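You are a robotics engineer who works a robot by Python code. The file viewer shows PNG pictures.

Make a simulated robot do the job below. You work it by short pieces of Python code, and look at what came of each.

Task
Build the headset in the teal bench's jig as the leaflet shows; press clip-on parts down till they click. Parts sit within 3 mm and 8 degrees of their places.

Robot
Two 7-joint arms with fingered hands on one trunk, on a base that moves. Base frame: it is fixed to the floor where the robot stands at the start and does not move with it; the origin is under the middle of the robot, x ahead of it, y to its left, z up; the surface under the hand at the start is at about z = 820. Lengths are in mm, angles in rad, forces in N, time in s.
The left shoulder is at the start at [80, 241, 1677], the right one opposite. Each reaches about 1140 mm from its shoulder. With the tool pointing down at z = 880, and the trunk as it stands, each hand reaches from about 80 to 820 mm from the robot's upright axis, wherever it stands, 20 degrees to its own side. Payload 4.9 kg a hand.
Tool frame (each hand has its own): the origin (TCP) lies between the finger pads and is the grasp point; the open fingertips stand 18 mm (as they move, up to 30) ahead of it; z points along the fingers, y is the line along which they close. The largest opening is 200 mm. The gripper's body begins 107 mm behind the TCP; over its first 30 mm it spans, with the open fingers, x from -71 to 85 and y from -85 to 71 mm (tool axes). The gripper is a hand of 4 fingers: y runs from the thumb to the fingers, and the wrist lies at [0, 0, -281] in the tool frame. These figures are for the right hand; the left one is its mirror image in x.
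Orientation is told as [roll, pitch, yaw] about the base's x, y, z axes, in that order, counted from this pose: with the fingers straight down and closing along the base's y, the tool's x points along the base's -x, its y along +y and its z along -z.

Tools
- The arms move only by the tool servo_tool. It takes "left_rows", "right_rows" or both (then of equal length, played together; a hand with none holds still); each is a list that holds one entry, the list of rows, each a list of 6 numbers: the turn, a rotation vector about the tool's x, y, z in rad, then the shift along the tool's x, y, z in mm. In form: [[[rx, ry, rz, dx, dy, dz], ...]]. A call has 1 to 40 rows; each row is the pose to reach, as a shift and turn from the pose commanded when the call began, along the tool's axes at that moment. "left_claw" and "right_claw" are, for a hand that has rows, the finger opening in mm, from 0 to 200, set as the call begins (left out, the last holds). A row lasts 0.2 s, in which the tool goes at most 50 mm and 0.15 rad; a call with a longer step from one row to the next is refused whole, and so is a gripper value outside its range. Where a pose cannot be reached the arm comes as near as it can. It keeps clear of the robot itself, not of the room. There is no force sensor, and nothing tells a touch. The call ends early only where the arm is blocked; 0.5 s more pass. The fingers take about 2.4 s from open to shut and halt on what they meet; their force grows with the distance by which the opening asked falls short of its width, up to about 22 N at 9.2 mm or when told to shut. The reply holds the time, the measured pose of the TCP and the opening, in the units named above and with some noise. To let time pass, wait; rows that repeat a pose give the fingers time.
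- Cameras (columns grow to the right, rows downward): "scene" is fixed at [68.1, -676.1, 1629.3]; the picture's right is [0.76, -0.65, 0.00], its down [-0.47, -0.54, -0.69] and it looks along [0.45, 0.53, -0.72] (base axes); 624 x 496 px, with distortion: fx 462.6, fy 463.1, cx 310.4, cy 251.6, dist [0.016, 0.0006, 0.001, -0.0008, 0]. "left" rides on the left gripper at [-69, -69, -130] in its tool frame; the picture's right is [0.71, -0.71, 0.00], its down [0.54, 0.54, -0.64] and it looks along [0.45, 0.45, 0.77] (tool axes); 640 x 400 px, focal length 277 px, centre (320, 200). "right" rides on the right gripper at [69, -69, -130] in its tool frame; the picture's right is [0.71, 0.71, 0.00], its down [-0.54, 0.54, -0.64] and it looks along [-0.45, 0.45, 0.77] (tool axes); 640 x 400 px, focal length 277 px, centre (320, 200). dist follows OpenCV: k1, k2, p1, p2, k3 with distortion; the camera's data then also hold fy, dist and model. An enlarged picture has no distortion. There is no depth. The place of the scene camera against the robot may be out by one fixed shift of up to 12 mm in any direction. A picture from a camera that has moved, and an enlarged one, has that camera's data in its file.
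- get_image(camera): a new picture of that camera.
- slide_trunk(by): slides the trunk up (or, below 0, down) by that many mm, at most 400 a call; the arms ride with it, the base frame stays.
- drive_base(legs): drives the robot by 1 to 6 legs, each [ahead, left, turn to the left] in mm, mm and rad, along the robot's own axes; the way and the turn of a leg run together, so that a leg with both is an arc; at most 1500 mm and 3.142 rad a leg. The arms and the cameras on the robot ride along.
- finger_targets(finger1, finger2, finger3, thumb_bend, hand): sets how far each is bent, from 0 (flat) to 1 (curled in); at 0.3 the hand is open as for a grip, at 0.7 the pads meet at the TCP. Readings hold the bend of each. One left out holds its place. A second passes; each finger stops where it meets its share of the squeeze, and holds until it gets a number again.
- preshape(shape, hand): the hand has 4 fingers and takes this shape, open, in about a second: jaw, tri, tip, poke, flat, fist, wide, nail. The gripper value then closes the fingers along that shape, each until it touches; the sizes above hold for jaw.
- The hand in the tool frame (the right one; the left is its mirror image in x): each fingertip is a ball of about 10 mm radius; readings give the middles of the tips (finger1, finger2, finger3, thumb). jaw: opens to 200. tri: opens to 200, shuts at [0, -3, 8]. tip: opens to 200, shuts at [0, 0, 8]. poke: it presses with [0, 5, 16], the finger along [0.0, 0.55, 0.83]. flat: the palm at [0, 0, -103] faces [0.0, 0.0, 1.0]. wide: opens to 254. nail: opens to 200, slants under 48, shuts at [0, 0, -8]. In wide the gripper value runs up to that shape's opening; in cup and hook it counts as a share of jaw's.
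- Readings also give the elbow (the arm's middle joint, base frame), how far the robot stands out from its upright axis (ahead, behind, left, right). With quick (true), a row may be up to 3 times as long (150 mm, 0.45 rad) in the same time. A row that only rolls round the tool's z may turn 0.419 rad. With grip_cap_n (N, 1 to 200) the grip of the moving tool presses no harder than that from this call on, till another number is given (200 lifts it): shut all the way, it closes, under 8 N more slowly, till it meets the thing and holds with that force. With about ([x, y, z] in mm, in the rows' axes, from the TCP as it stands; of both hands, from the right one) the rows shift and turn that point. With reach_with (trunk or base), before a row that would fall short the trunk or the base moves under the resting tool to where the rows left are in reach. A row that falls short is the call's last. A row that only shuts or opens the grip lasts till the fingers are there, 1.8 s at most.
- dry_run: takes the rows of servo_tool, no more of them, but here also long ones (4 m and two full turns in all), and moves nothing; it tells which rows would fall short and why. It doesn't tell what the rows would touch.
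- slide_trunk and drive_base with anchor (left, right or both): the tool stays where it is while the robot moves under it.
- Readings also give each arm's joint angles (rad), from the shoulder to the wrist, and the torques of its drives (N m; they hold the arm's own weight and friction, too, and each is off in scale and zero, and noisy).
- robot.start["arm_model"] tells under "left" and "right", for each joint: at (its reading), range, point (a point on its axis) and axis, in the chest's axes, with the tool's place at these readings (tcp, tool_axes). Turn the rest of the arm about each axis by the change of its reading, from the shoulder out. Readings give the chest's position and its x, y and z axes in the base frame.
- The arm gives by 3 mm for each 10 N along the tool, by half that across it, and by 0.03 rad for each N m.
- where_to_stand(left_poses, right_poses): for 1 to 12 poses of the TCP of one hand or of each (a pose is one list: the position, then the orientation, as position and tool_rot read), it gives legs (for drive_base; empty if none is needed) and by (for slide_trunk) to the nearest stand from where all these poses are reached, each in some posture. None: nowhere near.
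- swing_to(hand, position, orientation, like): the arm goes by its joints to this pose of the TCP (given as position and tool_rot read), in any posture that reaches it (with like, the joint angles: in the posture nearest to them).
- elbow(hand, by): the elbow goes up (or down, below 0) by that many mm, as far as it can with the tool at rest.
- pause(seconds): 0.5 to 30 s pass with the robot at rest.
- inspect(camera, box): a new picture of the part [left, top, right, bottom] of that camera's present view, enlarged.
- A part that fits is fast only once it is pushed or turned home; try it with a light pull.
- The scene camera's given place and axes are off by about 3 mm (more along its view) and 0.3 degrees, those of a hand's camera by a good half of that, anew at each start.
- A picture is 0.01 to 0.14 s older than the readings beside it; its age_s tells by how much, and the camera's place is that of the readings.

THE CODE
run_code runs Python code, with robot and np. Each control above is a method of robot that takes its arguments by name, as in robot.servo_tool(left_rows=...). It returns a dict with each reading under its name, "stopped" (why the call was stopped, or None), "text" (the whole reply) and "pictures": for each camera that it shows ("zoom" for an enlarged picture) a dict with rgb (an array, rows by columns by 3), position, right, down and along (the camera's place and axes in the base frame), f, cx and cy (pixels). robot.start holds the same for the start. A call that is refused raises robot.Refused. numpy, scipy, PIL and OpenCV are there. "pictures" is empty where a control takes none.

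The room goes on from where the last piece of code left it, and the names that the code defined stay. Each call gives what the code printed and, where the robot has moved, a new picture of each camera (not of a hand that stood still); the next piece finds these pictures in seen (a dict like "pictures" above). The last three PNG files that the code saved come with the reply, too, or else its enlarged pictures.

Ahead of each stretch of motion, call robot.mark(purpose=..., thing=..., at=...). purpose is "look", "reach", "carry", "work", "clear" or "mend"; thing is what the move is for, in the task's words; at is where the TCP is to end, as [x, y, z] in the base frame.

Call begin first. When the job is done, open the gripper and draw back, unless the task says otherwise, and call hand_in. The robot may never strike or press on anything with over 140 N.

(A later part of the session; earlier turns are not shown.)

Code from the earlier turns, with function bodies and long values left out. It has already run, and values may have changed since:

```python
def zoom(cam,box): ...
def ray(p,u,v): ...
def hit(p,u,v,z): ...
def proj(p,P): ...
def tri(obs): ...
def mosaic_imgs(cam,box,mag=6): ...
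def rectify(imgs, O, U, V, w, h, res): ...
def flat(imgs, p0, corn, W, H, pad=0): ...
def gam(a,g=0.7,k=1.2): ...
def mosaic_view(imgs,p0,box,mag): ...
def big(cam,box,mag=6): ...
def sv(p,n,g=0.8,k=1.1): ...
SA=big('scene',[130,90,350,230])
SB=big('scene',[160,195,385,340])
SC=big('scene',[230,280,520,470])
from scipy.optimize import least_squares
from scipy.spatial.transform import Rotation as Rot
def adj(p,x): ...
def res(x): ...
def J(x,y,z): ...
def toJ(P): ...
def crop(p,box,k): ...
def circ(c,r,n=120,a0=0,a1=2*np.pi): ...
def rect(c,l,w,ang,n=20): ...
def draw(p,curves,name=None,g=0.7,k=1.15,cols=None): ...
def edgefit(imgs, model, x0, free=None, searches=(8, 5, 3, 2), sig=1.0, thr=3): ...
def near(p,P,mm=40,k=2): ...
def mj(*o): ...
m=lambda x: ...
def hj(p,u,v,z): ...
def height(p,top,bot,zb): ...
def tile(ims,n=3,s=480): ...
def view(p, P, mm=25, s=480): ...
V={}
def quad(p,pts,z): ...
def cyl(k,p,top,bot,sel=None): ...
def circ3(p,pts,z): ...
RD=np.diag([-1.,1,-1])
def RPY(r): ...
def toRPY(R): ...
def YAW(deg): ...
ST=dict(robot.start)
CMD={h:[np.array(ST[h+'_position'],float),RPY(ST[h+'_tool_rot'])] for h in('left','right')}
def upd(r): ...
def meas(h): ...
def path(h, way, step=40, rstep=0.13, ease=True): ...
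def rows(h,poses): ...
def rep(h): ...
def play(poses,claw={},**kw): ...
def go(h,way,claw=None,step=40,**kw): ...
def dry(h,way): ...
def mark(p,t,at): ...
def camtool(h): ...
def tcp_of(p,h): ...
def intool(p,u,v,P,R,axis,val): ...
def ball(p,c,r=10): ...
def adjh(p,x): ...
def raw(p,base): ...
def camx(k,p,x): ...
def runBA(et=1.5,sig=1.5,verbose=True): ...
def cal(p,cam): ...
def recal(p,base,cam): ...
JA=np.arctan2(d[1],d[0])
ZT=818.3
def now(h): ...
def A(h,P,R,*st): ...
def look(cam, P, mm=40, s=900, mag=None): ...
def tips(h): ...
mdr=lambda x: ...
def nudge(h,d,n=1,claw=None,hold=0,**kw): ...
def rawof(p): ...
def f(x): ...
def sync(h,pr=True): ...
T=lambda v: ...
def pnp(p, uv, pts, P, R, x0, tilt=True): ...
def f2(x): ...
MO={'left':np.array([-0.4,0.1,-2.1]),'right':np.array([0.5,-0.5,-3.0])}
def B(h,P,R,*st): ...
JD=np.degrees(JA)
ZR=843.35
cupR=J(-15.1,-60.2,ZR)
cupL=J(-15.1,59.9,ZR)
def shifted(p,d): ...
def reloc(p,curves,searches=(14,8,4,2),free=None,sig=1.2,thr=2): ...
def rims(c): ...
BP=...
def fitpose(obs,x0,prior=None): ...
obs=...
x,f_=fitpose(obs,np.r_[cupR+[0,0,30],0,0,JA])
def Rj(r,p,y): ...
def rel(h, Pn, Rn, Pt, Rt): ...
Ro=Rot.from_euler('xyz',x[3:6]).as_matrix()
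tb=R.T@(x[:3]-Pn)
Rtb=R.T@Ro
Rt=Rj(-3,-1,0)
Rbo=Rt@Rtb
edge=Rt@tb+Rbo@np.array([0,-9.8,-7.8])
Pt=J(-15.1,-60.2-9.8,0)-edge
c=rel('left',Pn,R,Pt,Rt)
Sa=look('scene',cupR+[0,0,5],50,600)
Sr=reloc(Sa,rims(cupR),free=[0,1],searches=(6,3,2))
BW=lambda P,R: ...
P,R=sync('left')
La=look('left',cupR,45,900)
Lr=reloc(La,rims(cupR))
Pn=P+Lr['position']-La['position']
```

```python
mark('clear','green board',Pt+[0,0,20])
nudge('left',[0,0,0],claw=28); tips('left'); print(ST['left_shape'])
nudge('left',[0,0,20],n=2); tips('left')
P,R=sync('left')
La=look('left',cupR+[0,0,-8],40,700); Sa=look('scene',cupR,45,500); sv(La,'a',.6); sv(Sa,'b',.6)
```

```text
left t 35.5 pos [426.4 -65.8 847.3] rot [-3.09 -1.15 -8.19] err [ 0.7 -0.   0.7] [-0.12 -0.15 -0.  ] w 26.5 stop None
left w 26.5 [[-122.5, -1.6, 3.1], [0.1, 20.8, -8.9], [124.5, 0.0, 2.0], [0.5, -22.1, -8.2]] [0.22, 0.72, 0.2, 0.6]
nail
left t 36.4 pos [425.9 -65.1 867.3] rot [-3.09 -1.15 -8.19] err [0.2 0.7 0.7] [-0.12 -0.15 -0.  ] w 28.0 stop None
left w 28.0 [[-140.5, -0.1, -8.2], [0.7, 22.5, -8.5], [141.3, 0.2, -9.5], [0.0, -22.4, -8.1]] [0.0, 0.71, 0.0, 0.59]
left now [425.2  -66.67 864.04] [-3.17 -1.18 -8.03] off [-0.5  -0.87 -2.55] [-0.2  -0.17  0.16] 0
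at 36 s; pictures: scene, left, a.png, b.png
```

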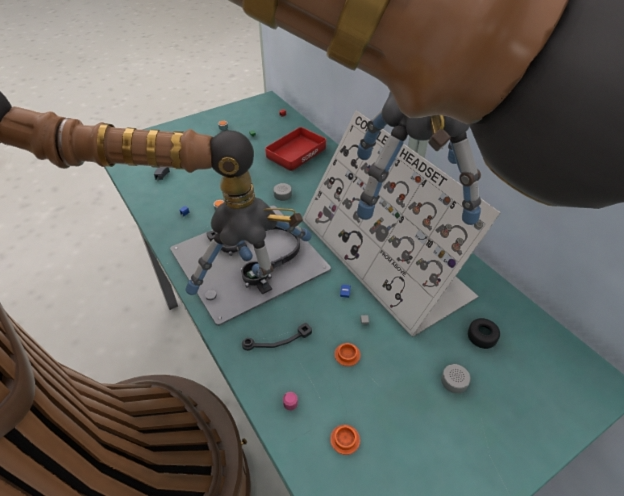

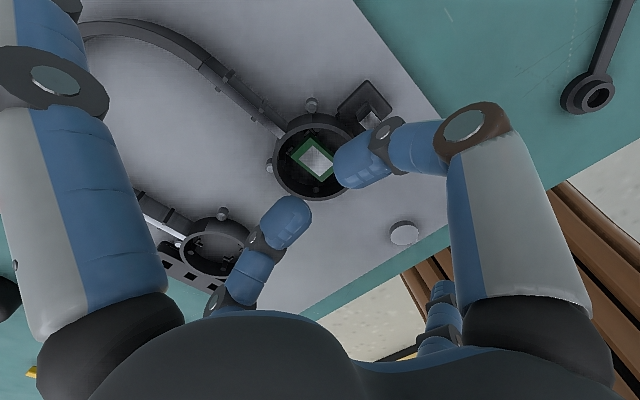

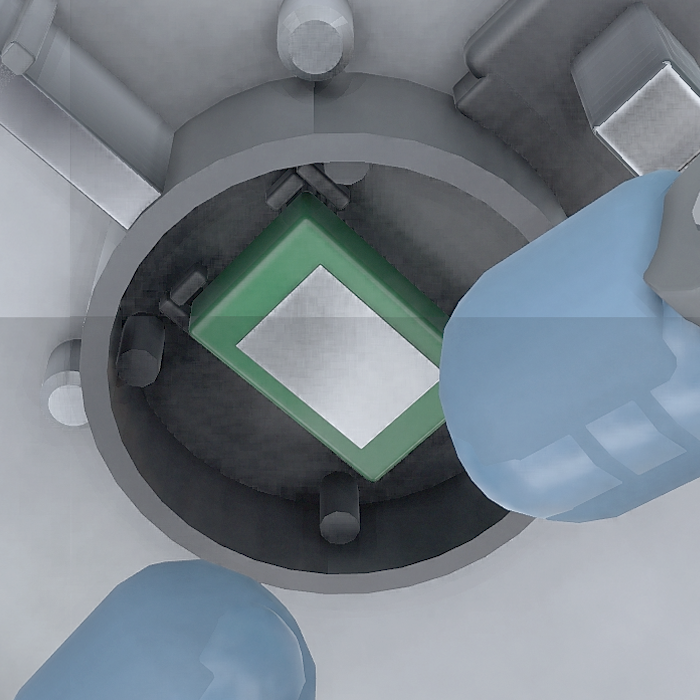

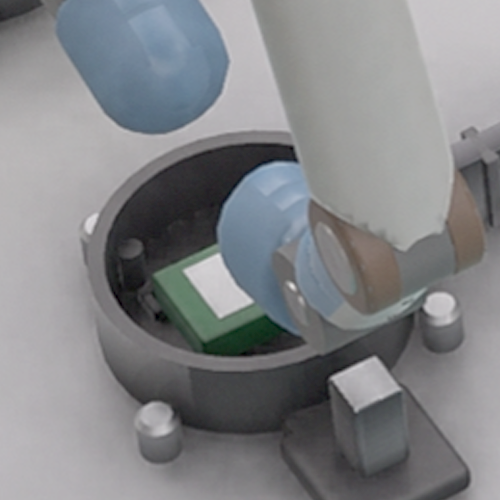

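```python
Lr=reloc(La,rims(cupR)); Sr=reloc(Sa,rims(cupR),free=[0,1],searches=(6,3,2))
obs=[(Lr,BP[i],uv,w) for i,uv,w in[(0,(321,264),.05),(1,(362,449),.05),(2,(235,346),.05),(4,(189,332),.2),(5,(373,482),.2)]]
obs+=[(Sr,(-10,7,0),(183,268),.2),(Sr,(-10,-7,0),(217,318),.2)]
x,f_=fitpose(obs,np.r_[cupR+[0,0,-8],0,0,JA]); print(toJ(x[:3])-toJ(cupR),np.degrees(x[3:]),JD,f_.round(1))
p1=tri([(Lr,340,528),(Sr,131,249)]); print('post',toJ(p1[0])-toJ(cupR),p1[1])
xf,e=edgefit([Lr],lambda x:[circ(cupR+[0,0,x[0]],26,60,np.radians(100),np.radians(190))],[-17],searches=(8,4,2),thr=1); print('floor',xf,e)
Lz=view(Lr,cupR+[0,0,-14],28,800)
draw(Lz,[circ(cupR+[0,0,xf[0]],26),rect(cupR+[0,0,xf[0]+2.5],31,21,JA)],'a',.5,1.3);
```

```text
reloc [-0.31 -1.04  0.98] (0.23, 185, 192)
reloc [-0.16 -0.4  -0.  ] (0.24, 151, 161)
[-0.166  0.267 -6.334] [-0.258  0.028 -7.505] -8.05536718123728 [-0.6  0.3 -1.2  1.1  1.4 -0.5  2.1  1.4 -0.4 -0.7  0.7  1.7  3.2  0.4]
post [-16.11   16.756  -5.99 ] [0.1, 0.1]
floor [-15.085] (0.13, 34, 37)
at 36 s; pictures: a.png
```

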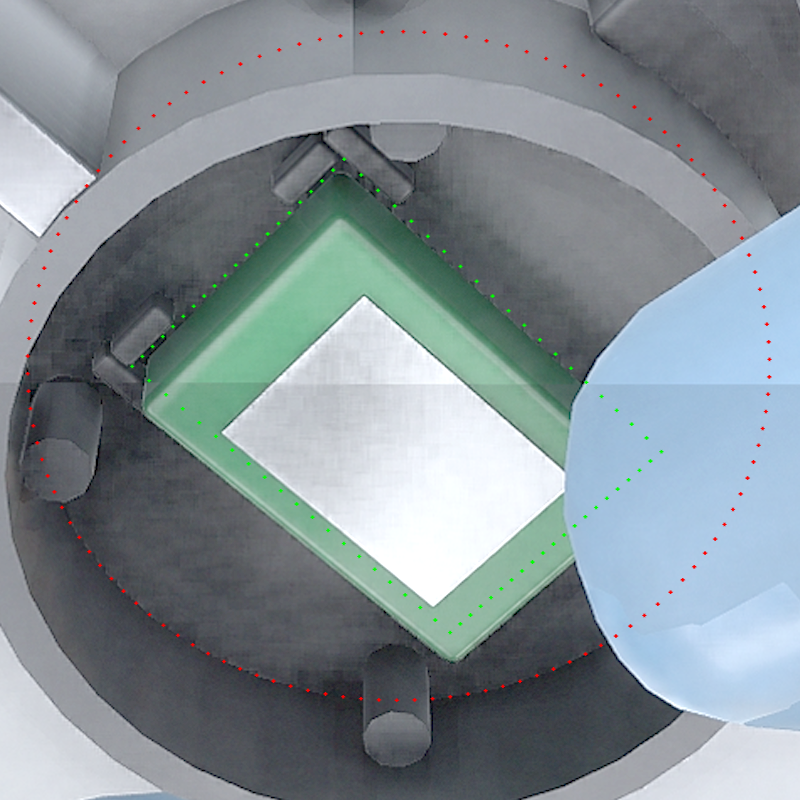

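```python
SBc=cal(SB,'scene');SCc=cal(SC,'scene');SAc=cal(SA,'scene')
e1=hit(SBc,856,155,ZT);e2=hit(SCc,1093,340,ZT); print('leaflet foot',e1,e2,toJ(e1),toJ(e2))
bq=quad(recal(V['bat'],SA,'scene'),[(163,111),(351,131),(323,343),(131,325)],ZT+8.6); print(bq,toJ(bq[0]))
MO['right']=np.array([0.8,-0.7,-3.5])
def two(wl,wr,cl=None,cr=None,**kw):
    return play({'left':path('left',wl),'right':path('right',wr)},{'left':cl,'right':cr},**kw)
wl=[B('left',[440,40,925],YAW(-8)),B('left',[560,300,990],YAW(-4)),B('left',[725,520,1020],YAW(0))]
wr=[B('right',[553.6,-230,1015],YAW(40.3),12)]
dry('left',wl);dry('right',wr)
mark('reach','blue battery',[553.6,-230,885])
two(wl,wr,None,46,grip_cap_n=200)
r=upd(robot.slide_trunk(by=-130)); print(r['text'][:700])
for h in CMD: CMD[h][0]=CMD[h][0]+[0,0,-130]; rep(h)
P,R=sync('right'); sync('left'); tips('right')
Ra=look('right',bq[0],40,700); sv(Ra,'a')
```

```text
leaflet foot [633.536  10.724 818.3  ] [ 575.178 -404.91   818.3  ] [178.351  45.219 818.3  ] [ 178.811 -374.491  818.3  ]
(array([ 552.8, -231. ,  826.9]), np.float64(19.7), np.float64(-48.4), np.float64(28.8), np.float64(-140.1)) [ 132.285 -205.433  826.9  ]
every row is in reach
left fingertips at the last pose, as now bent (base frame): [[865.0, 522.0, 1030.0], [725.0, 545.0, 1031.0], [584.0, 522.0, 1031.0], [725.0, 499.0, 1030.0]]
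every row is in reach
right fingertips at the last pose, as now bent (base frame): [[469.0, -299.0, 1011.0], [481.0, -145.0, 1011.0], [635.0, -158.0, 1011.0], [623.0, -312.0, 1011.0]]
left t 41.3 pos [ 724.2  523.  1021.4] rot [-0.11  0.29  0.23] err [-1.2  3.1 -0.7] [-0.12  0.29  0.23] w 27.6 stop None
right t 41.3 pos [ 553.7 -225.8 1019.7] rot [ 0.29 -0.06 40.34] err [0.9 3.5 1.2] [0.26 0.14 0.04] w 45.3 stop None
t: 43.4
left_position: [723.5, 522.0, 891.7]
left_tool_rot: [-0.002, 0.005, 0.004]
left_width: 27.6
left_shape: nail
left_bend: [0.0, 0.7, 0.0, 0.59]
left_fingertips: [[-146.2, 0.5, -12.8], [0.0, 22.9, -7.7], [145.7, 0.3, -13.3], [0.0, -22.4, -8.1]]
left_joint angles: [0.339, 0.599, 0.143, 1.012, -0.079, -1.606, 1.114]
left_joint torques: [1.1, 31.55, -1.51, 16.22, 0.05, 0.14, -0.02]
left_elbow: [349.2, 340.7, 1205.3]
right_position: [552.9, -227.4, 889.4]
right_tool_rot: [0.005, -0.001, 0.704]
right_width: 45.3
right_shape: jaw
right_bend: [0.61, 0.61, 0.61, 0.61]
right_fingertips: [[32.9, 0.1, 8.2], [-0.2, 32.7, 8.2], [-33.2, 0.3, 8.1], [0.1, -32.9, 8.8]]
right_joint angles: [0.955, 1.136,
left t 43.4 pos [723.5 522.  891.7] rot [-0.11  0.29  0.23] err [-1.9  2.1 -0.4] [-0.12  0.29  0.23] w 27.6 stop None
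right t 43.4 pos [ 552.9 -227.4  889.4] rot [ 0.29 -0.06 40.34] err [0.1 1.9 0.9] [0.26 0.14 0.04] w 45.3 stop None
right now [ 553.46 -228.8   889.3 ] [ 0.22 -0.11 40.37] off [0.66 0.5  0.8 ] [0.24 0.06 0.07] 0
left now [722.44 519.56 888.91] [-0.11  0.36  0.23] off [-2.96 -0.34 -3.19] [-0.11  0.36  0.23] 0
right w 45.3 [[32.9, 0.1, 8.2], [-0.2, 32.7, 8.2], [-33.2, 0.3, 8.1], [0.1, -32.9, 8.8]] [0.61, 0.61, 0.61, 0.61]
at 43 s; pictures: scene, right, left, a.png
```

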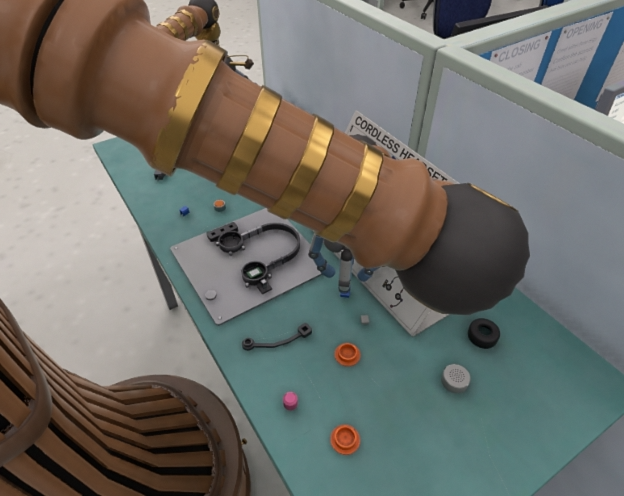

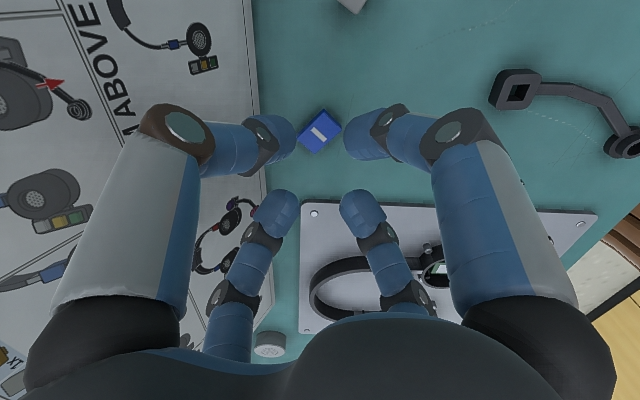

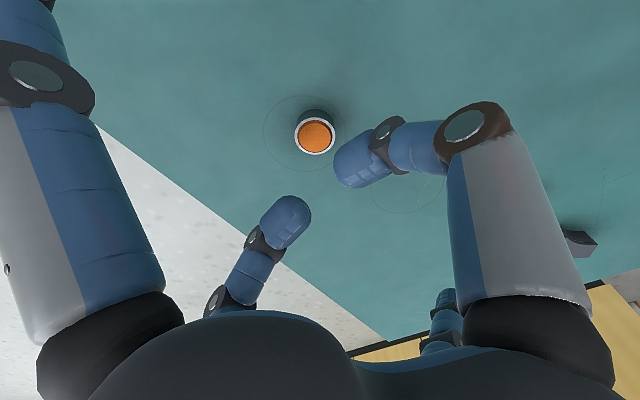

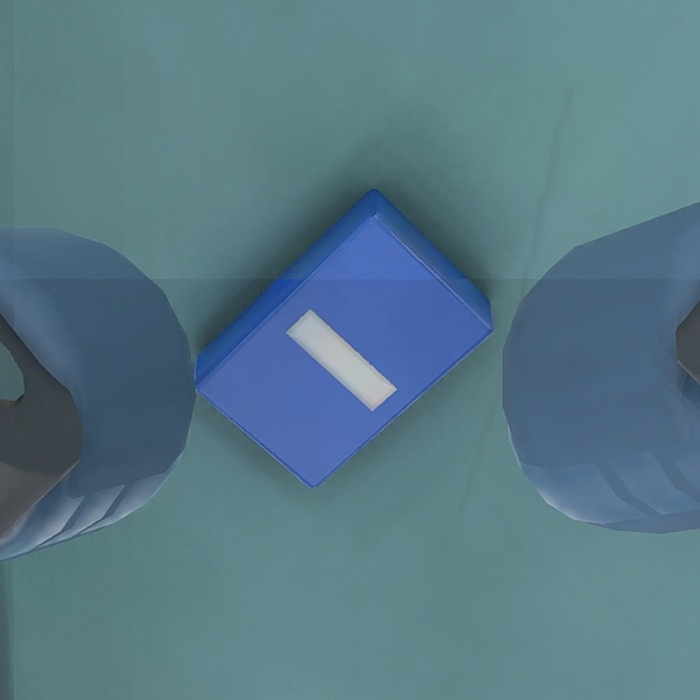

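```python
cor=[(376,214),(494,329),(315,489),(195,388)]
print(quad(Ra,cor,ZT+8.6),quad(Ra,[(310,309),(398,390),(373,411),(286,333)],ZT+9))
bq2=quad(Ra,cor,ZT+8.6)[0]
sc=look('scene',bq[0],25,400); sv(sc,'b')
d=np.array([bq2[0],bq2[1],ZT+18+4.0])-P; print(d)
go('right',[(CMD['right'][0]+d*[1,1,0]+[0,0,d[2]+16],CMD['right'][1],18),(CMD['right'][0]+d,CMD['right'][1],5)]); tips('right'); print(ST['right_joint torques'])
P,R=sync('right'); T=lambda v:P+R@np.array(v,float)
Ra=look('right',bq[0],40,700); draw(Ra,[ball(Ra,T(v)) for v in ST['right_fingertips']],'a');
```

```text
(array([ 553.6, -230. ,  826.9]), np.float64(19.2), np.float64(130.8), np.float64(29.3), np.float64(40.7)) (array([ 553.8, -229.9,  827.3]), np.float64(14.1), np.float64(130.6), np.float64(4.0), np.float64(40.4))
[  0.14   -1.197 -49.004]
right t 45.1 pos [ 553.8 -229.4  840.7] rot [-0.06  0.06 40.28] err [0.9 1.1 1.2] [-0.08  0.01 -0.02] w 45.3 stop None
right w 45.3 [[32.9, 0.1, 8.2], [-0.2, 32.7, 8.2], [-33.2, 0.3, 8.1], [0.1, -32.9, 8.8]] [0.61, 0.61, 0.61, 0.61]
[-3.18, 24.56, 13.46, 8.47, 0.37, 0.12, -0.47]
right now [ 552.24 -229.37  840.12] [-0.07 -0.01 40.36] off [-0.7   1.13  0.62] [-0.05 -0.06  0.06] 0
at 45 s; pictures: scene, right, b.png, a.png
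```

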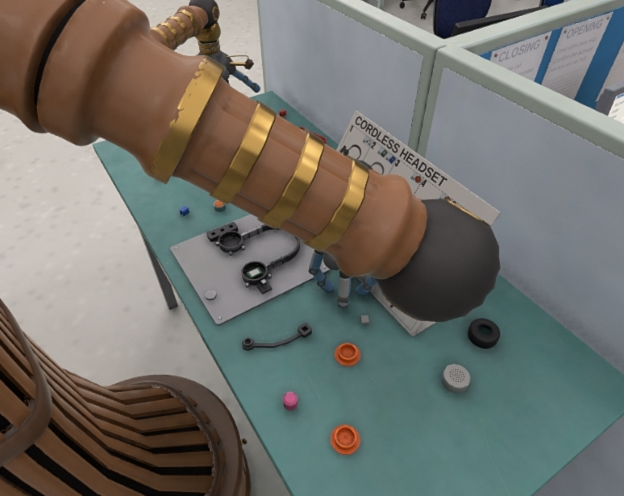

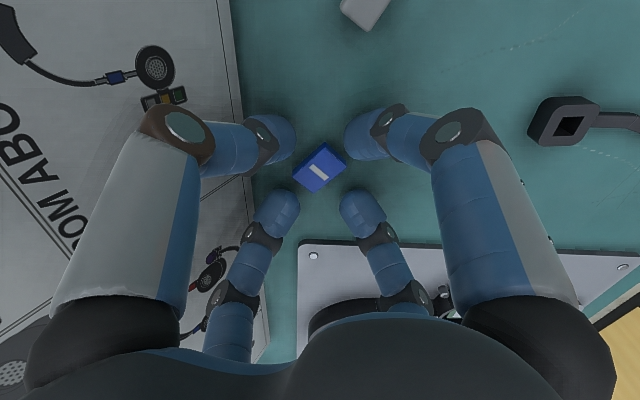

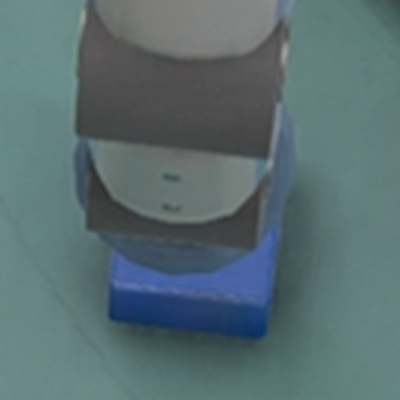

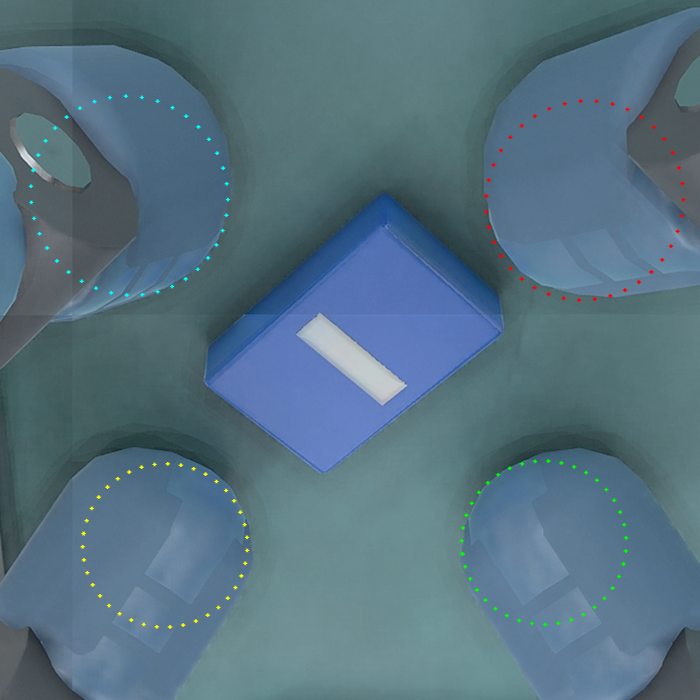

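```python
q=quad(Ra,[(385,223),(504,330),(324,474),(204,382)],ZT+8.6); print(q, R.T@(q[0]-P))
nudge('right',[0,0,-2.8],n=2); tips('right'); print(ST['right_joint torques'])
P,R=sync('right'); T=lambda v:P+R@np.array(v,float)
Ra=look('right',bq[0],40,700); draw(Ra,[ball(Ra,T(v)) for v in ST['right_fingertips']],'a');
```

```text
(array([ 552.6, -230.1,  826.9]), np.float64(19.3), np.float64(130.6), np.float64(29.4), np.float64(40.6)) [ 0.201 -0.773 13.22 ]
right t 45.6 pos [ 552.2 -228.8  840.1] rot [-0.06  0.06 40.28] err [-0.7  1.7  3.4] [-0.08  0.01 -0.02] w 45.3 stop None
right w 45.3 [[32.9, 0.1, 8.2], [-0.2, 32.7, 8.2], [-33.2, 0.3, 8.1], [0.1, -32.9, 8.8]] [0.61, 0.61, 0.61, 0.61]
[-2.42, 24.33, 12.59, 6.76, 0.0, 0.06, -0.44]
right now [ 552.46 -229.22  839.27] [-0.09 -0.07 40.25] off [-0.48  1.28  2.58] [-0.02 -0.12 -0.05] 0
at 46 s; pictures: scene, a.png
```

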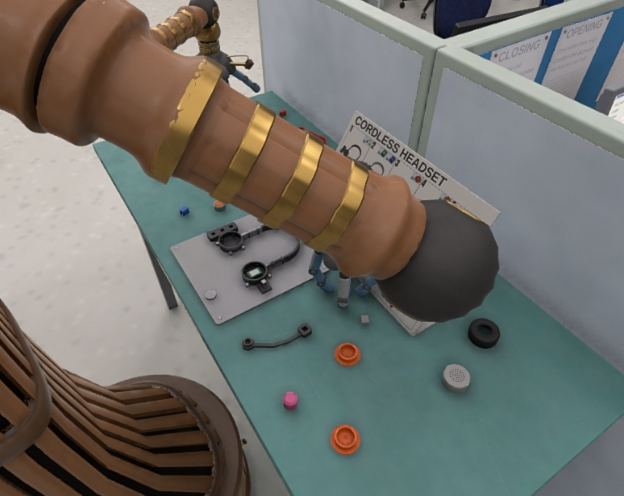

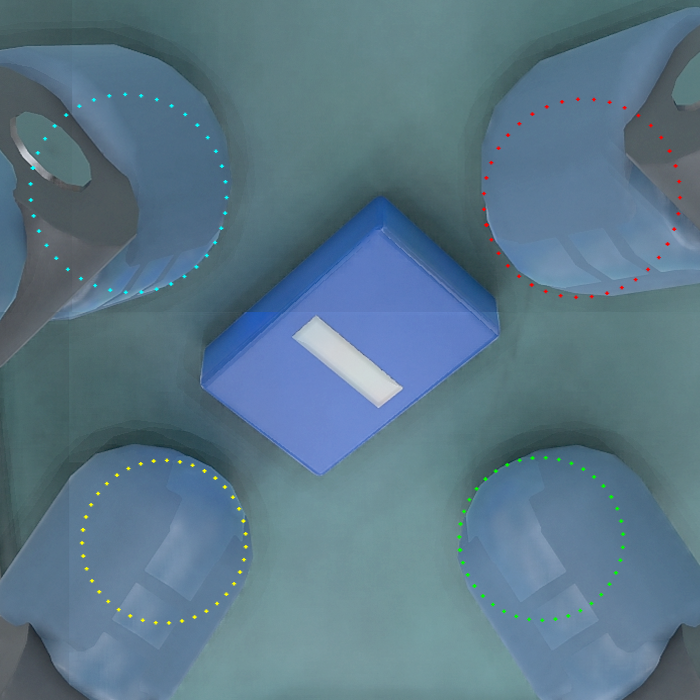

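```python
nudge('right',[0,0,0.6],claw=0,hold=4,grip_cap_n=10); tips('right'); print(ST['right_joint torques'])
P,R=sync('right'); T=lambda v:P+R@np.array(v,float)
Ra=look('right',bq[0],30,600); draw(Ra,[ball(Ra,T(v)) for v in ST['right_fingertips']],'a')
mark('carry','blue battery',cupL+[0,0,30])
nudge('right',[0,0,10],n=3); tips('right')
P,R=sync('right'); T=lambda v:P+R@np.array(v,float)
Ra=look('right',P-[0,0,12],30,600); draw(Ra,[ball(Ra,T(v)) for v in ST['right_fingertips']],'b');
```

```text
right t 47.1 pos [ 552.5 -228.5  840.2] rot [ 0.06  0.06 40.28] err [-0.4  2.   2.9] [ 0.01  0.08 -0.02] w 17.5 stop None
right w 17.5 [[21.9, -0.1, 8.2], [-0.1, 16.6, 9.6], [-22.6, -0.5, 9.1], [0.2, -18.6, 8.7]] [0.65, 0.67, 0.65, 0.67]
[-2.78, 24.48, 12.9, 6.88, 0.2, 0.04, -0.53]
right now [ 551.75 -229.66  839.44] [ 0.11 -0.01 40.31] off [-1.19  0.83  2.14] [0.09 0.06 0.01] 0
right t 48.2 pos [ 551.6 -228.7  848.3] rot [-0.06  0.06 40.28] err [-1.3  1.8  1. ] [-0.08  0.01 -0.02] w 15.8 stop None
right w 15.8 [[16.9, -1.4, 7.0], [0.2, 10.5, 4.7], [-16.9, -1.6, 6.9], [0.1, -10.8, 5.2]] [0.68, 0.71, 0.68, 0.68]
right now [ 553.09 -231.    846.55] [-0.02 -0.06 40.33] off [ 0.15 -0.5  -0.74] [ 0.03 -0.06  0.03] 0
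at 48 s; pictures: scene, right, a.png, b.png
```

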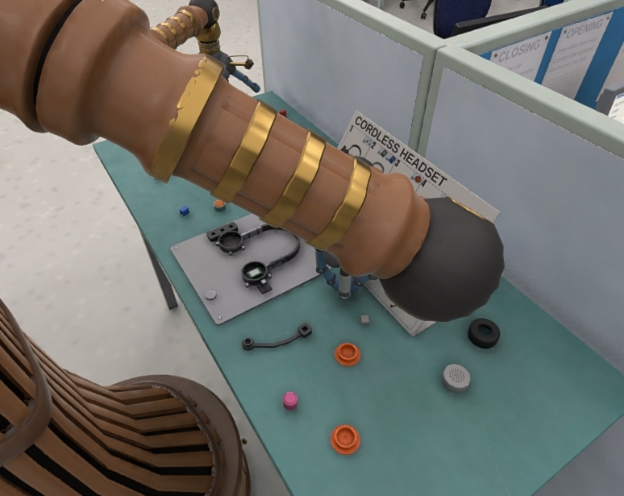

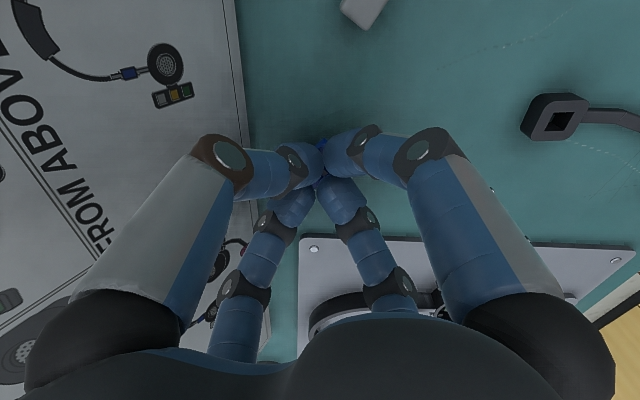

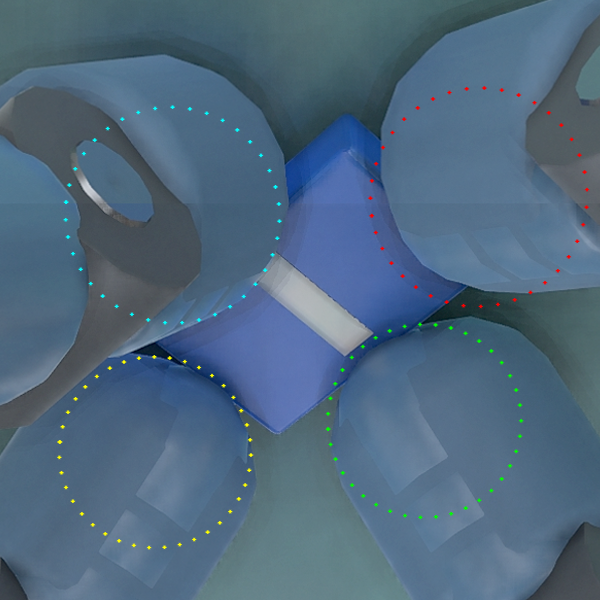

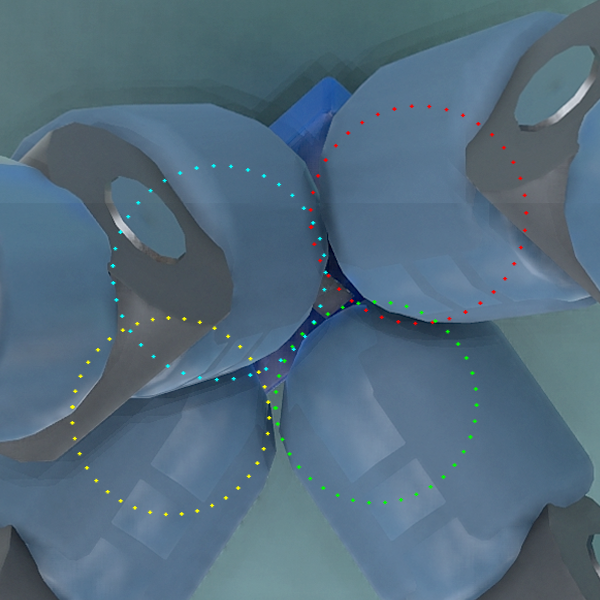

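```python
mark('mend','blue battery',J(110,-205,839.8))
nudge('right',[0,0,3],claw=42,hold=1,grip_cap_n=5); tips('right')
zc=CMD['right'][0][2]
nudge('right',[0,0,-10.8],n=3)
nudge('right',[0,0,0],claw=13); tips('right')
tg=J(110,-205,0)-np.r_[552.6,-230.1,0]
go('right',[(CMD['right'][0]+tg,Rot.from_euler('z',np.radians(36.5)).as_matrix()@CMD['right'][1],4)]); tips('right')
P,R=sync('right'); T=lambda v:P+R@np.array(v,float)
Ra=look('right',P-[0,0,12],30,600); draw(Ra,[ball(Ra,T(v)) for v in ST['right_fingertips']],'b');
```

```text
right t 49.1 pos [ 552.5 -229.7  851.6] rot [-0.06  0.06 40.28] err [-0.4  0.8  1.3] [-0.08  0.01 -0.02] w 41.6 stop None
right w 41.6 [[30.7, 0.1, 7.8], [0.4, 30.5, 8.5], [-30.5, -0.1, 7.5], [0.2, -29.4, 8.1]] [0.61, 0.62, 0.61, 0.62]
right t 50.1 pos [ 552.7 -228.4  840. ] rot [-0.06  0.06 40.28] err [-0.2  2.1  0.5] [-0.08  0.01 -0.02] w 42.2 stop None
right t 51.2 pos [ 552.4 -228.9  842.7] rot [-0.06  0.06 40.28] err [-0.5  1.6  3.2] [-0.08  0.01 -0.02] w 23.9 stop None
right w 23.9 [[18.3, 0.1, 5.7], [-0.2, 13.9, 4.5], [-17.3, 0.0, 6.1], [-0.1, -17.5, 5.7]] [0.68, 0.7, 0.68, 0.66]
right t 52.9 pos [ 530.9 -226.3  841.8] rot [ 0.   -0.11 76.78] err [-0.2  1.5  2.3] [ 0.11 -0.03 -0.02] w 23.7 stop None
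right w 23.7 [[18.3, 0.1, 5.7], [-0.2, 13.9, 4.5], [-18.3, -1.5, 5.7], [0.4, -16.1, 5.6]] [0.68, 0.7, 0.68, 0.66]
right now [ 531.38 -226.99  842.12] [-0.07 -0.17 76.83] off [0.25 0.86 2.62] [ 0.15 -0.11  0.03] 2
at 54 s; pictures: scene, right, b.png
```

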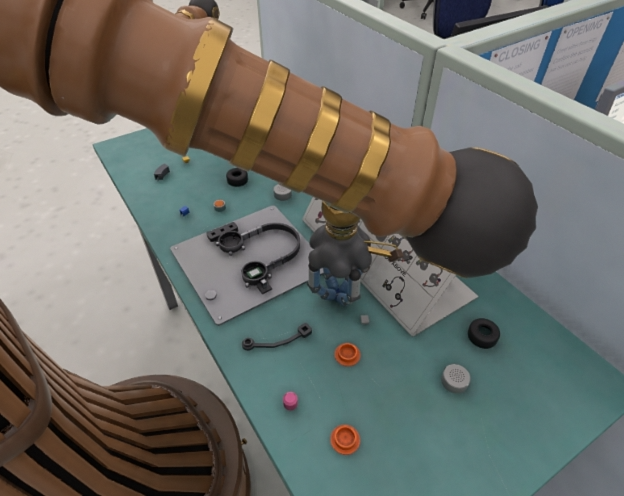

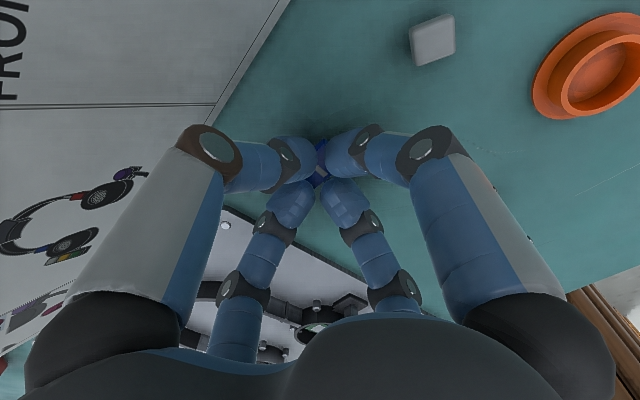

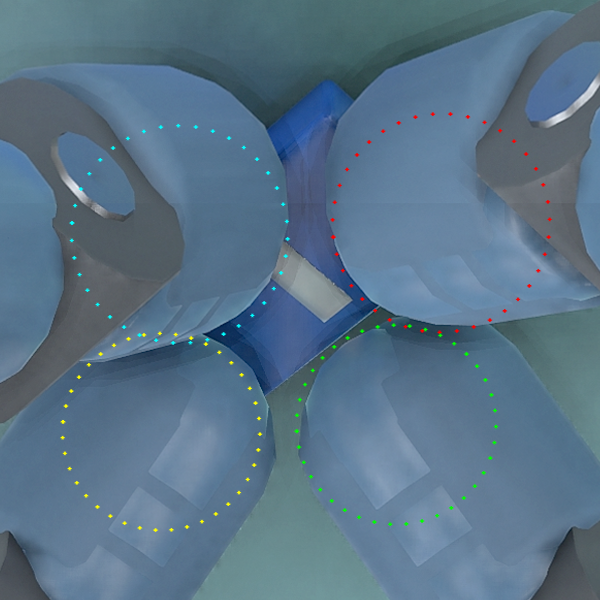

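```python
nudge('right',[0,0,20],n=2,claw=50,grip_cap_n=200)
nudge('right',[0,0,85],n=3)
r=upd(robot.preshape(shape='nail',hand='right'))
mark('reach','blue battery',J(110,-205,823))
nudge('right',[0,0,-25],n=9,claw=36); tips('right')
nudge('right',[0,0,-72],n=4); tips('right')
P,R=sync('right'); T=lambda v:P+R@np.array(v,float)
Ra=look('right',J(110,-205,827),40,700); draw(Ra,[ball(Ra,T(v)) for v in ST['right_fingertips']],'b');
```

```text
right t 56.9 pos [ 531.3 -226.1  860.5] rot [ 0.11  0.   76.78] err [0.2 1.7 1. ] [ 0.03  0.11 -0.02] w 49.5 stop None
right t 58.0 pos [ 532.4 -226.3  945. ] rot [ 0.11  0.   76.78] err [1.3 1.5 0.5] [ 0.03  0.11 -0.02] w 50.3 stop None
right t 61.2 pos [ 531.9 -226.7  919.8] rot [-0.06  0.06 76.89] err [0.8 1.1 0.3] [-0.07 -0.04  0.09] w 66.8 stop None
right w 66.8 [[146.1, -0.3, -12.9], [0.0, 35.3, -3.4], [-144.5, 0.2, -13.5], [-0.2, -49.3, 7.9]] [0.0, 0.63, 0.0, 0.54]
right t 62.7 pos [ 531.3 -226.2  847.3] rot [-0.06  0.06 76.89] err [ 0.2  1.6 -0.2] [-0.07 -0.04  0.09] w 36.7 stop None
right w 36.7 [[145.7, -0.2, -14.0], [-0.4, 27.1, -8.5], [-145.4, 0.3, -13.1], [0.0, -28.2, -7.5]] [0.0, 0.69, 0.0, 0.58]
right now [ 531.   -228.23  847.55] [ 0.06  0.02 76.83] off [-0.14 -0.39  0.06] [-0.    0.06  0.03] 0
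at 63 s; pictures: scene, right, b.png
```

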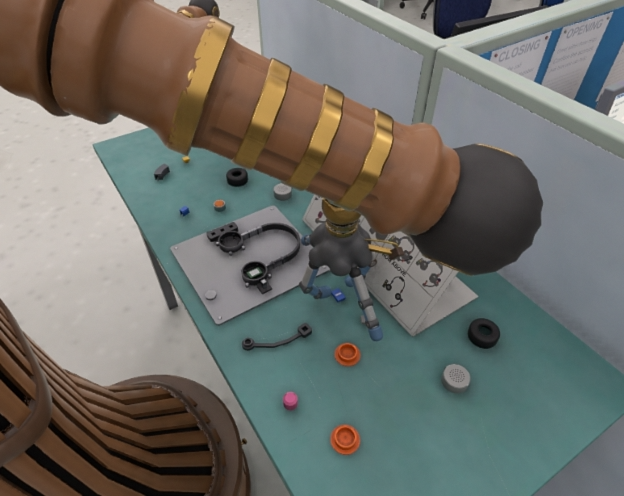

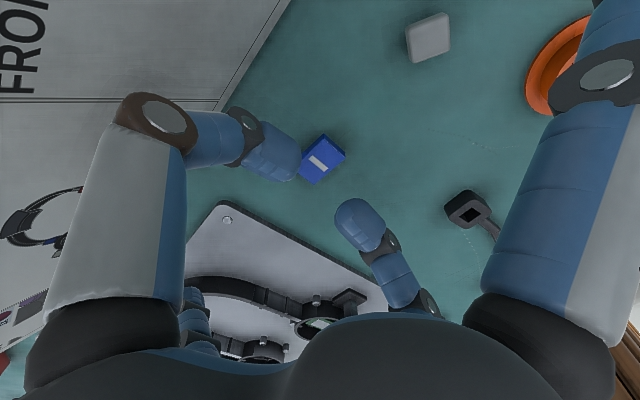

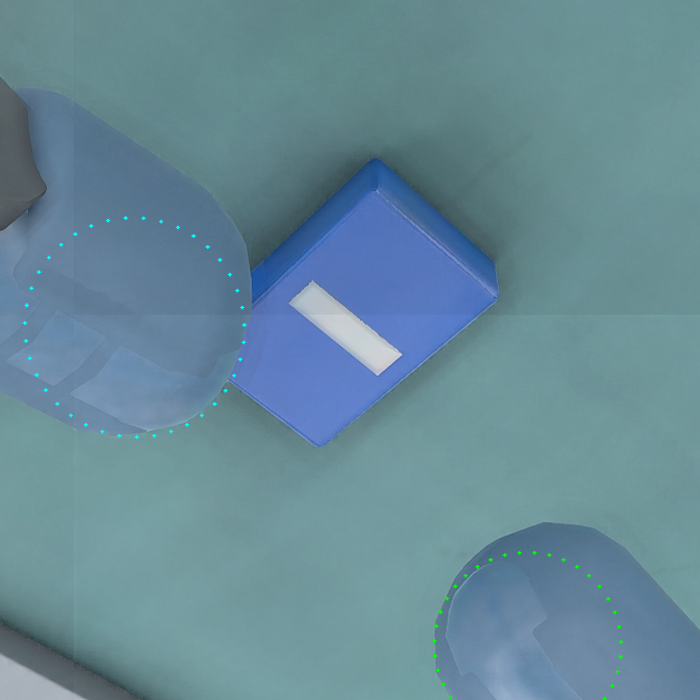

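```python
q=quad(Ra,[(312,281),(402,355),(378,376),(289,303)],ZT+9); print(q,toJ(q[0]))
d=np.array([q[0][0],q[0][1],822.6])-P
go('right',[(CMD['right'][0]+d+[0,0,6],CMD['right'][1],7),(CMD['right'][0]+d,CMD['right'][1],2)]); tips('right'); print(ST['right_joint torques'])
P,R=sync('right'); T=lambda v:P+R@np.array(v,float)
Ra=look('right',q[0],40,600); draw(Ra,[ball(Ra,T(v)) for v in ST['right_fingertips']],'b');
```

```text
(array([ 532.7, -229.7,  827.3]), np.float64(14.0), np.float64(167.8), np.float64(3.9), np.float64(78.9)) [ 112.201 -206.963  827.3  ]
right t 64.2 pos [ 533.2 -226.9  823. ] rot [-0.06  0.06 76.89] err [0.4 2.4 0.5] [-0.07 -0.04  0.09] w 36.7 stop None
right w 36.7 [[145.7, -0.2, -14.0], [-0.4, 27.1, -8.5], [-145.4, 0.3, -13.1], [0.0, -28.2, -7.5]] [0.0, 0.69, 0.0, 0.58]
[-2.53, 25.73, 13.27, 8.33, 0.36, 0.08, -0.48]
right now [ 533.76 -229.19  821.7 ] [-0.01 -0.   76.89] off [ 0.92  0.13 -0.85] [ 0.   -0.01  0.09] 0
at 64 s; pictures: scene, right, b.png
```

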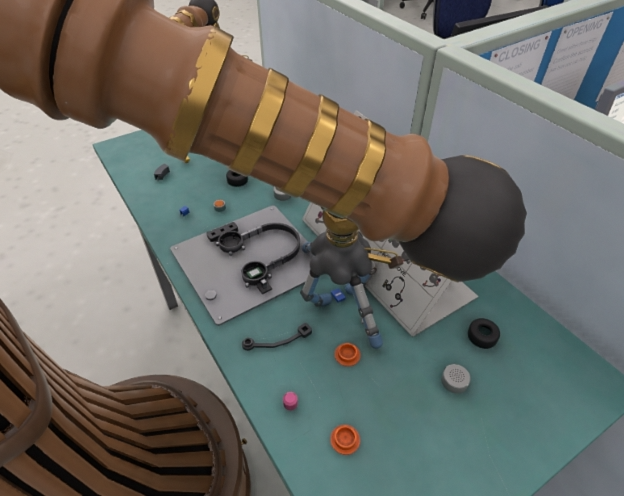

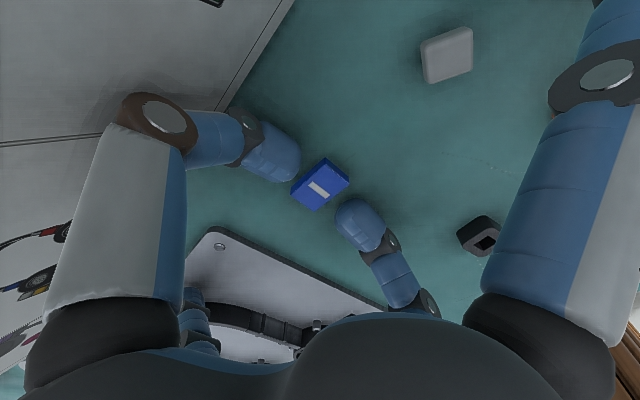

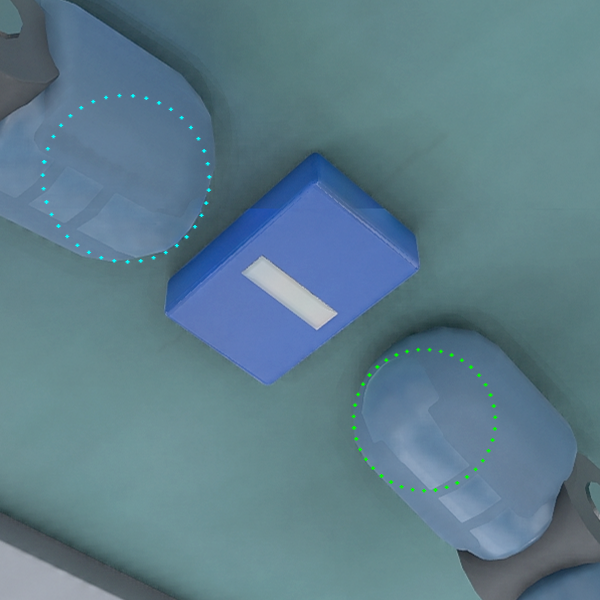

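```python
nudge('right',[-0.6,-0.3,-1.2],claw=0,hold=6,grip_cap_n=5); tips('right'); print(ST['right_joint torques'])
P,R=sync('right'); T=lambda v:P+R@np.array(v,float)
Ra=look('right',q[0],30,500); draw(Ra,[ball(Ra,T(v)) for v in ST['right_fingertips']],'a')
mark('carry','blue battery',cupL+[0,0,25])
nudge('right',[0,0,24],n=4); tips('right')
P,R=sync('right'); T=lambda v:P+R@np.array(v,float)
Ra=look('right',P+[0,0,4],30,600); draw(Ra,[ball(Ra,T(v)) for v in ST['right_fingertips']],'b');
```

```text
right t 66.1 pos [ 532.3 -227.   825.8] rot [-0.11 -0.29 77.01] err [0.1 2.6 4.5] [ 0.25 -0.18  0.21] w 17.2 stop None
right w 17.2 [[133.3, 0.3, -4.1], [-0.3, 15.0, -8.5], [-139.9, -0.4, -8.8], [0.0, -17.8, -9.1]] [0.14, 0.73, 0.01, 0.61]
[-2.94, 24.25, 10.28, 6.86, 0.46, -0.27, -0.42]
right now [ 532.28 -227.51  823.9 ] [-0.05 -0.38 76.94] off [0.04 2.1  2.56] [ 0.36 -0.13  0.14] 0
right t 67.3 pos [ 532.1 -226.8  846.9] rot [-0.06  0.   76.78] err [-0.1  2.8  1.6] [-0.01 -0.06 -0.02] w 16.5 stop None
right w 16.5 [[121.1, -0.1, 3.5], [-0.3, 15.0, -8.5], [-121.1, -0.5, 3.5], [0.0, -17.8, -9.1]] [0.23, 0.73, 0.23, 0.61]
right now [ 532.11 -228.9   845.5 ] [ 0.06 -0.11 76.87] off [-0.13  0.71  0.16] [0.12 0.03 0.07] 0
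at 67 s; pictures: scene, right, a.png, b.png
```

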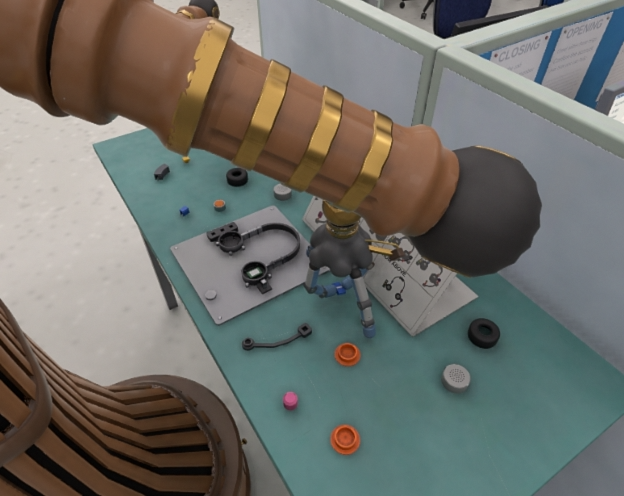

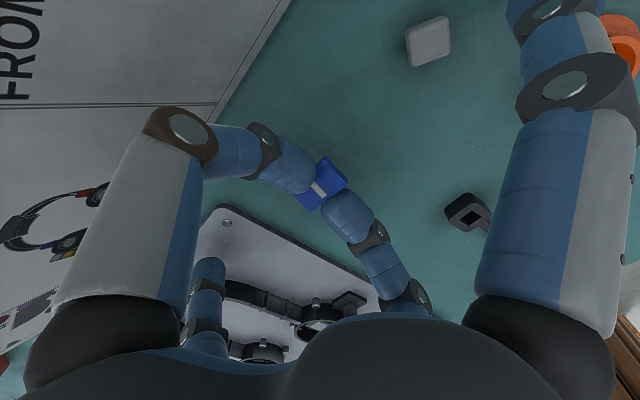

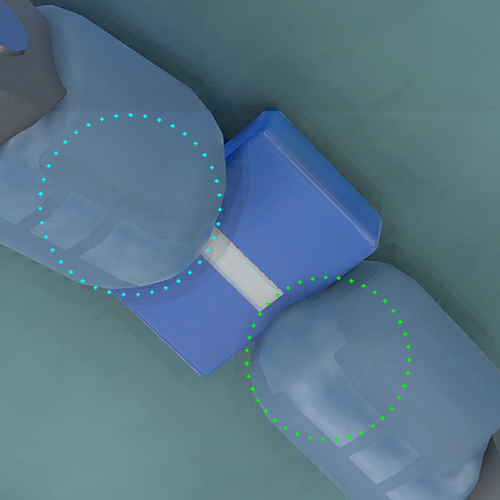

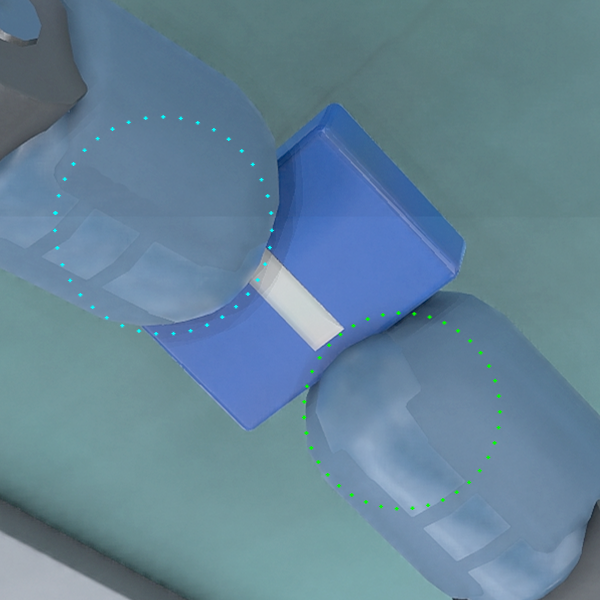

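```python
BAT=[((-14.6,-9.6,0),(324,129),.2),((-14.6,9.6,0),(459,276),.2),((14.6,9.6,0),(249,432),.2),((-14.6,-9.6,-8),(333,101),.25),((-14.6,9.6,-8),(465,242),.25),((-2,7,.4),(344,328),.1),((2,7,.4),(317,351),.1)]
x,f_=fitpose([(Ra,)+o for o in BAT],np.r_[P+[0,0,4],0.2,0,np.radians(77)]); print(R.T@(x[:3]-P),np.degrees(x[3:]),f_.round(1))
tb=R.T@(x[:3]-P); Rtb=R.T@Rot.from_euler('xyz',x[3:]).as_matrix()
MO['right']=np.array([0.1,0.3,0.0])
Rt=Rj(-3,-1,0)
edge=Rt@tb+Rt@Rtb@np.array([0,-9.8,-8.4])
Pt=J(-15.1,59.9-9.8,0)-edge; Pt[2]=ZR+2.3+8.9-(Rt@np.array([0,15.7,-8.8]))[2]; print(Pt)
w=[B('right',P+[-2,6,28],YAW(75),15),B('right',Pt+[5,-18,30],Rt,30),B('right',Pt+[0,0,16],Rt,10)]
dry('right',w); go('right',w); tips('right')
P,R=sync('right')
Ra=look('right',cupL+[0,0,5],45,900); sv(Ra,'a',.6); Sa=look('scene',cupL+[0,0,10],50,600); sv(Sa,'b',.65)
```

```text
[-0.26  -2.063 -3.904] [15.293 -0.543 76.819] [-0.5  0.3 -0.7 -1.1 -0.4 -0.1  1.4  0.1  0.  -0.9  0.9  0.9 -0.7 -0.2]
[443.592  52.285 846.585]
every row is in reach
right fingertips at the last pose, as now bent (base frame): [[323.0, 70.0, 857.0], [445.0, 70.0, 871.0], [563.0, 36.0, 862.0], [440.0, 36.0, 873.0]]
right t 71.7 pos [444.2  54.  863.4] rot [-3.21 -1.15 -7.73] err [0.7 2.  0.8] [-0.23 -0.12  0.32] w 15.2 stop None
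right w 15.2 [[121.1, -0.1, 3.5], [0.3, 15.8, -7.9], [-120.6, -0.3, 3.8], [0.2, -16.9, -9.0]] [0.23, 0.73, 0.22, 0.61]
right now [444.14  54.48 862.8 ] [-3.1  -1.03 -7.88] off [0.65 2.5  0.22] [-0.11 -0.02  0.17] 0
at 72 s; pictures: scene, right, a.png, b.png
```

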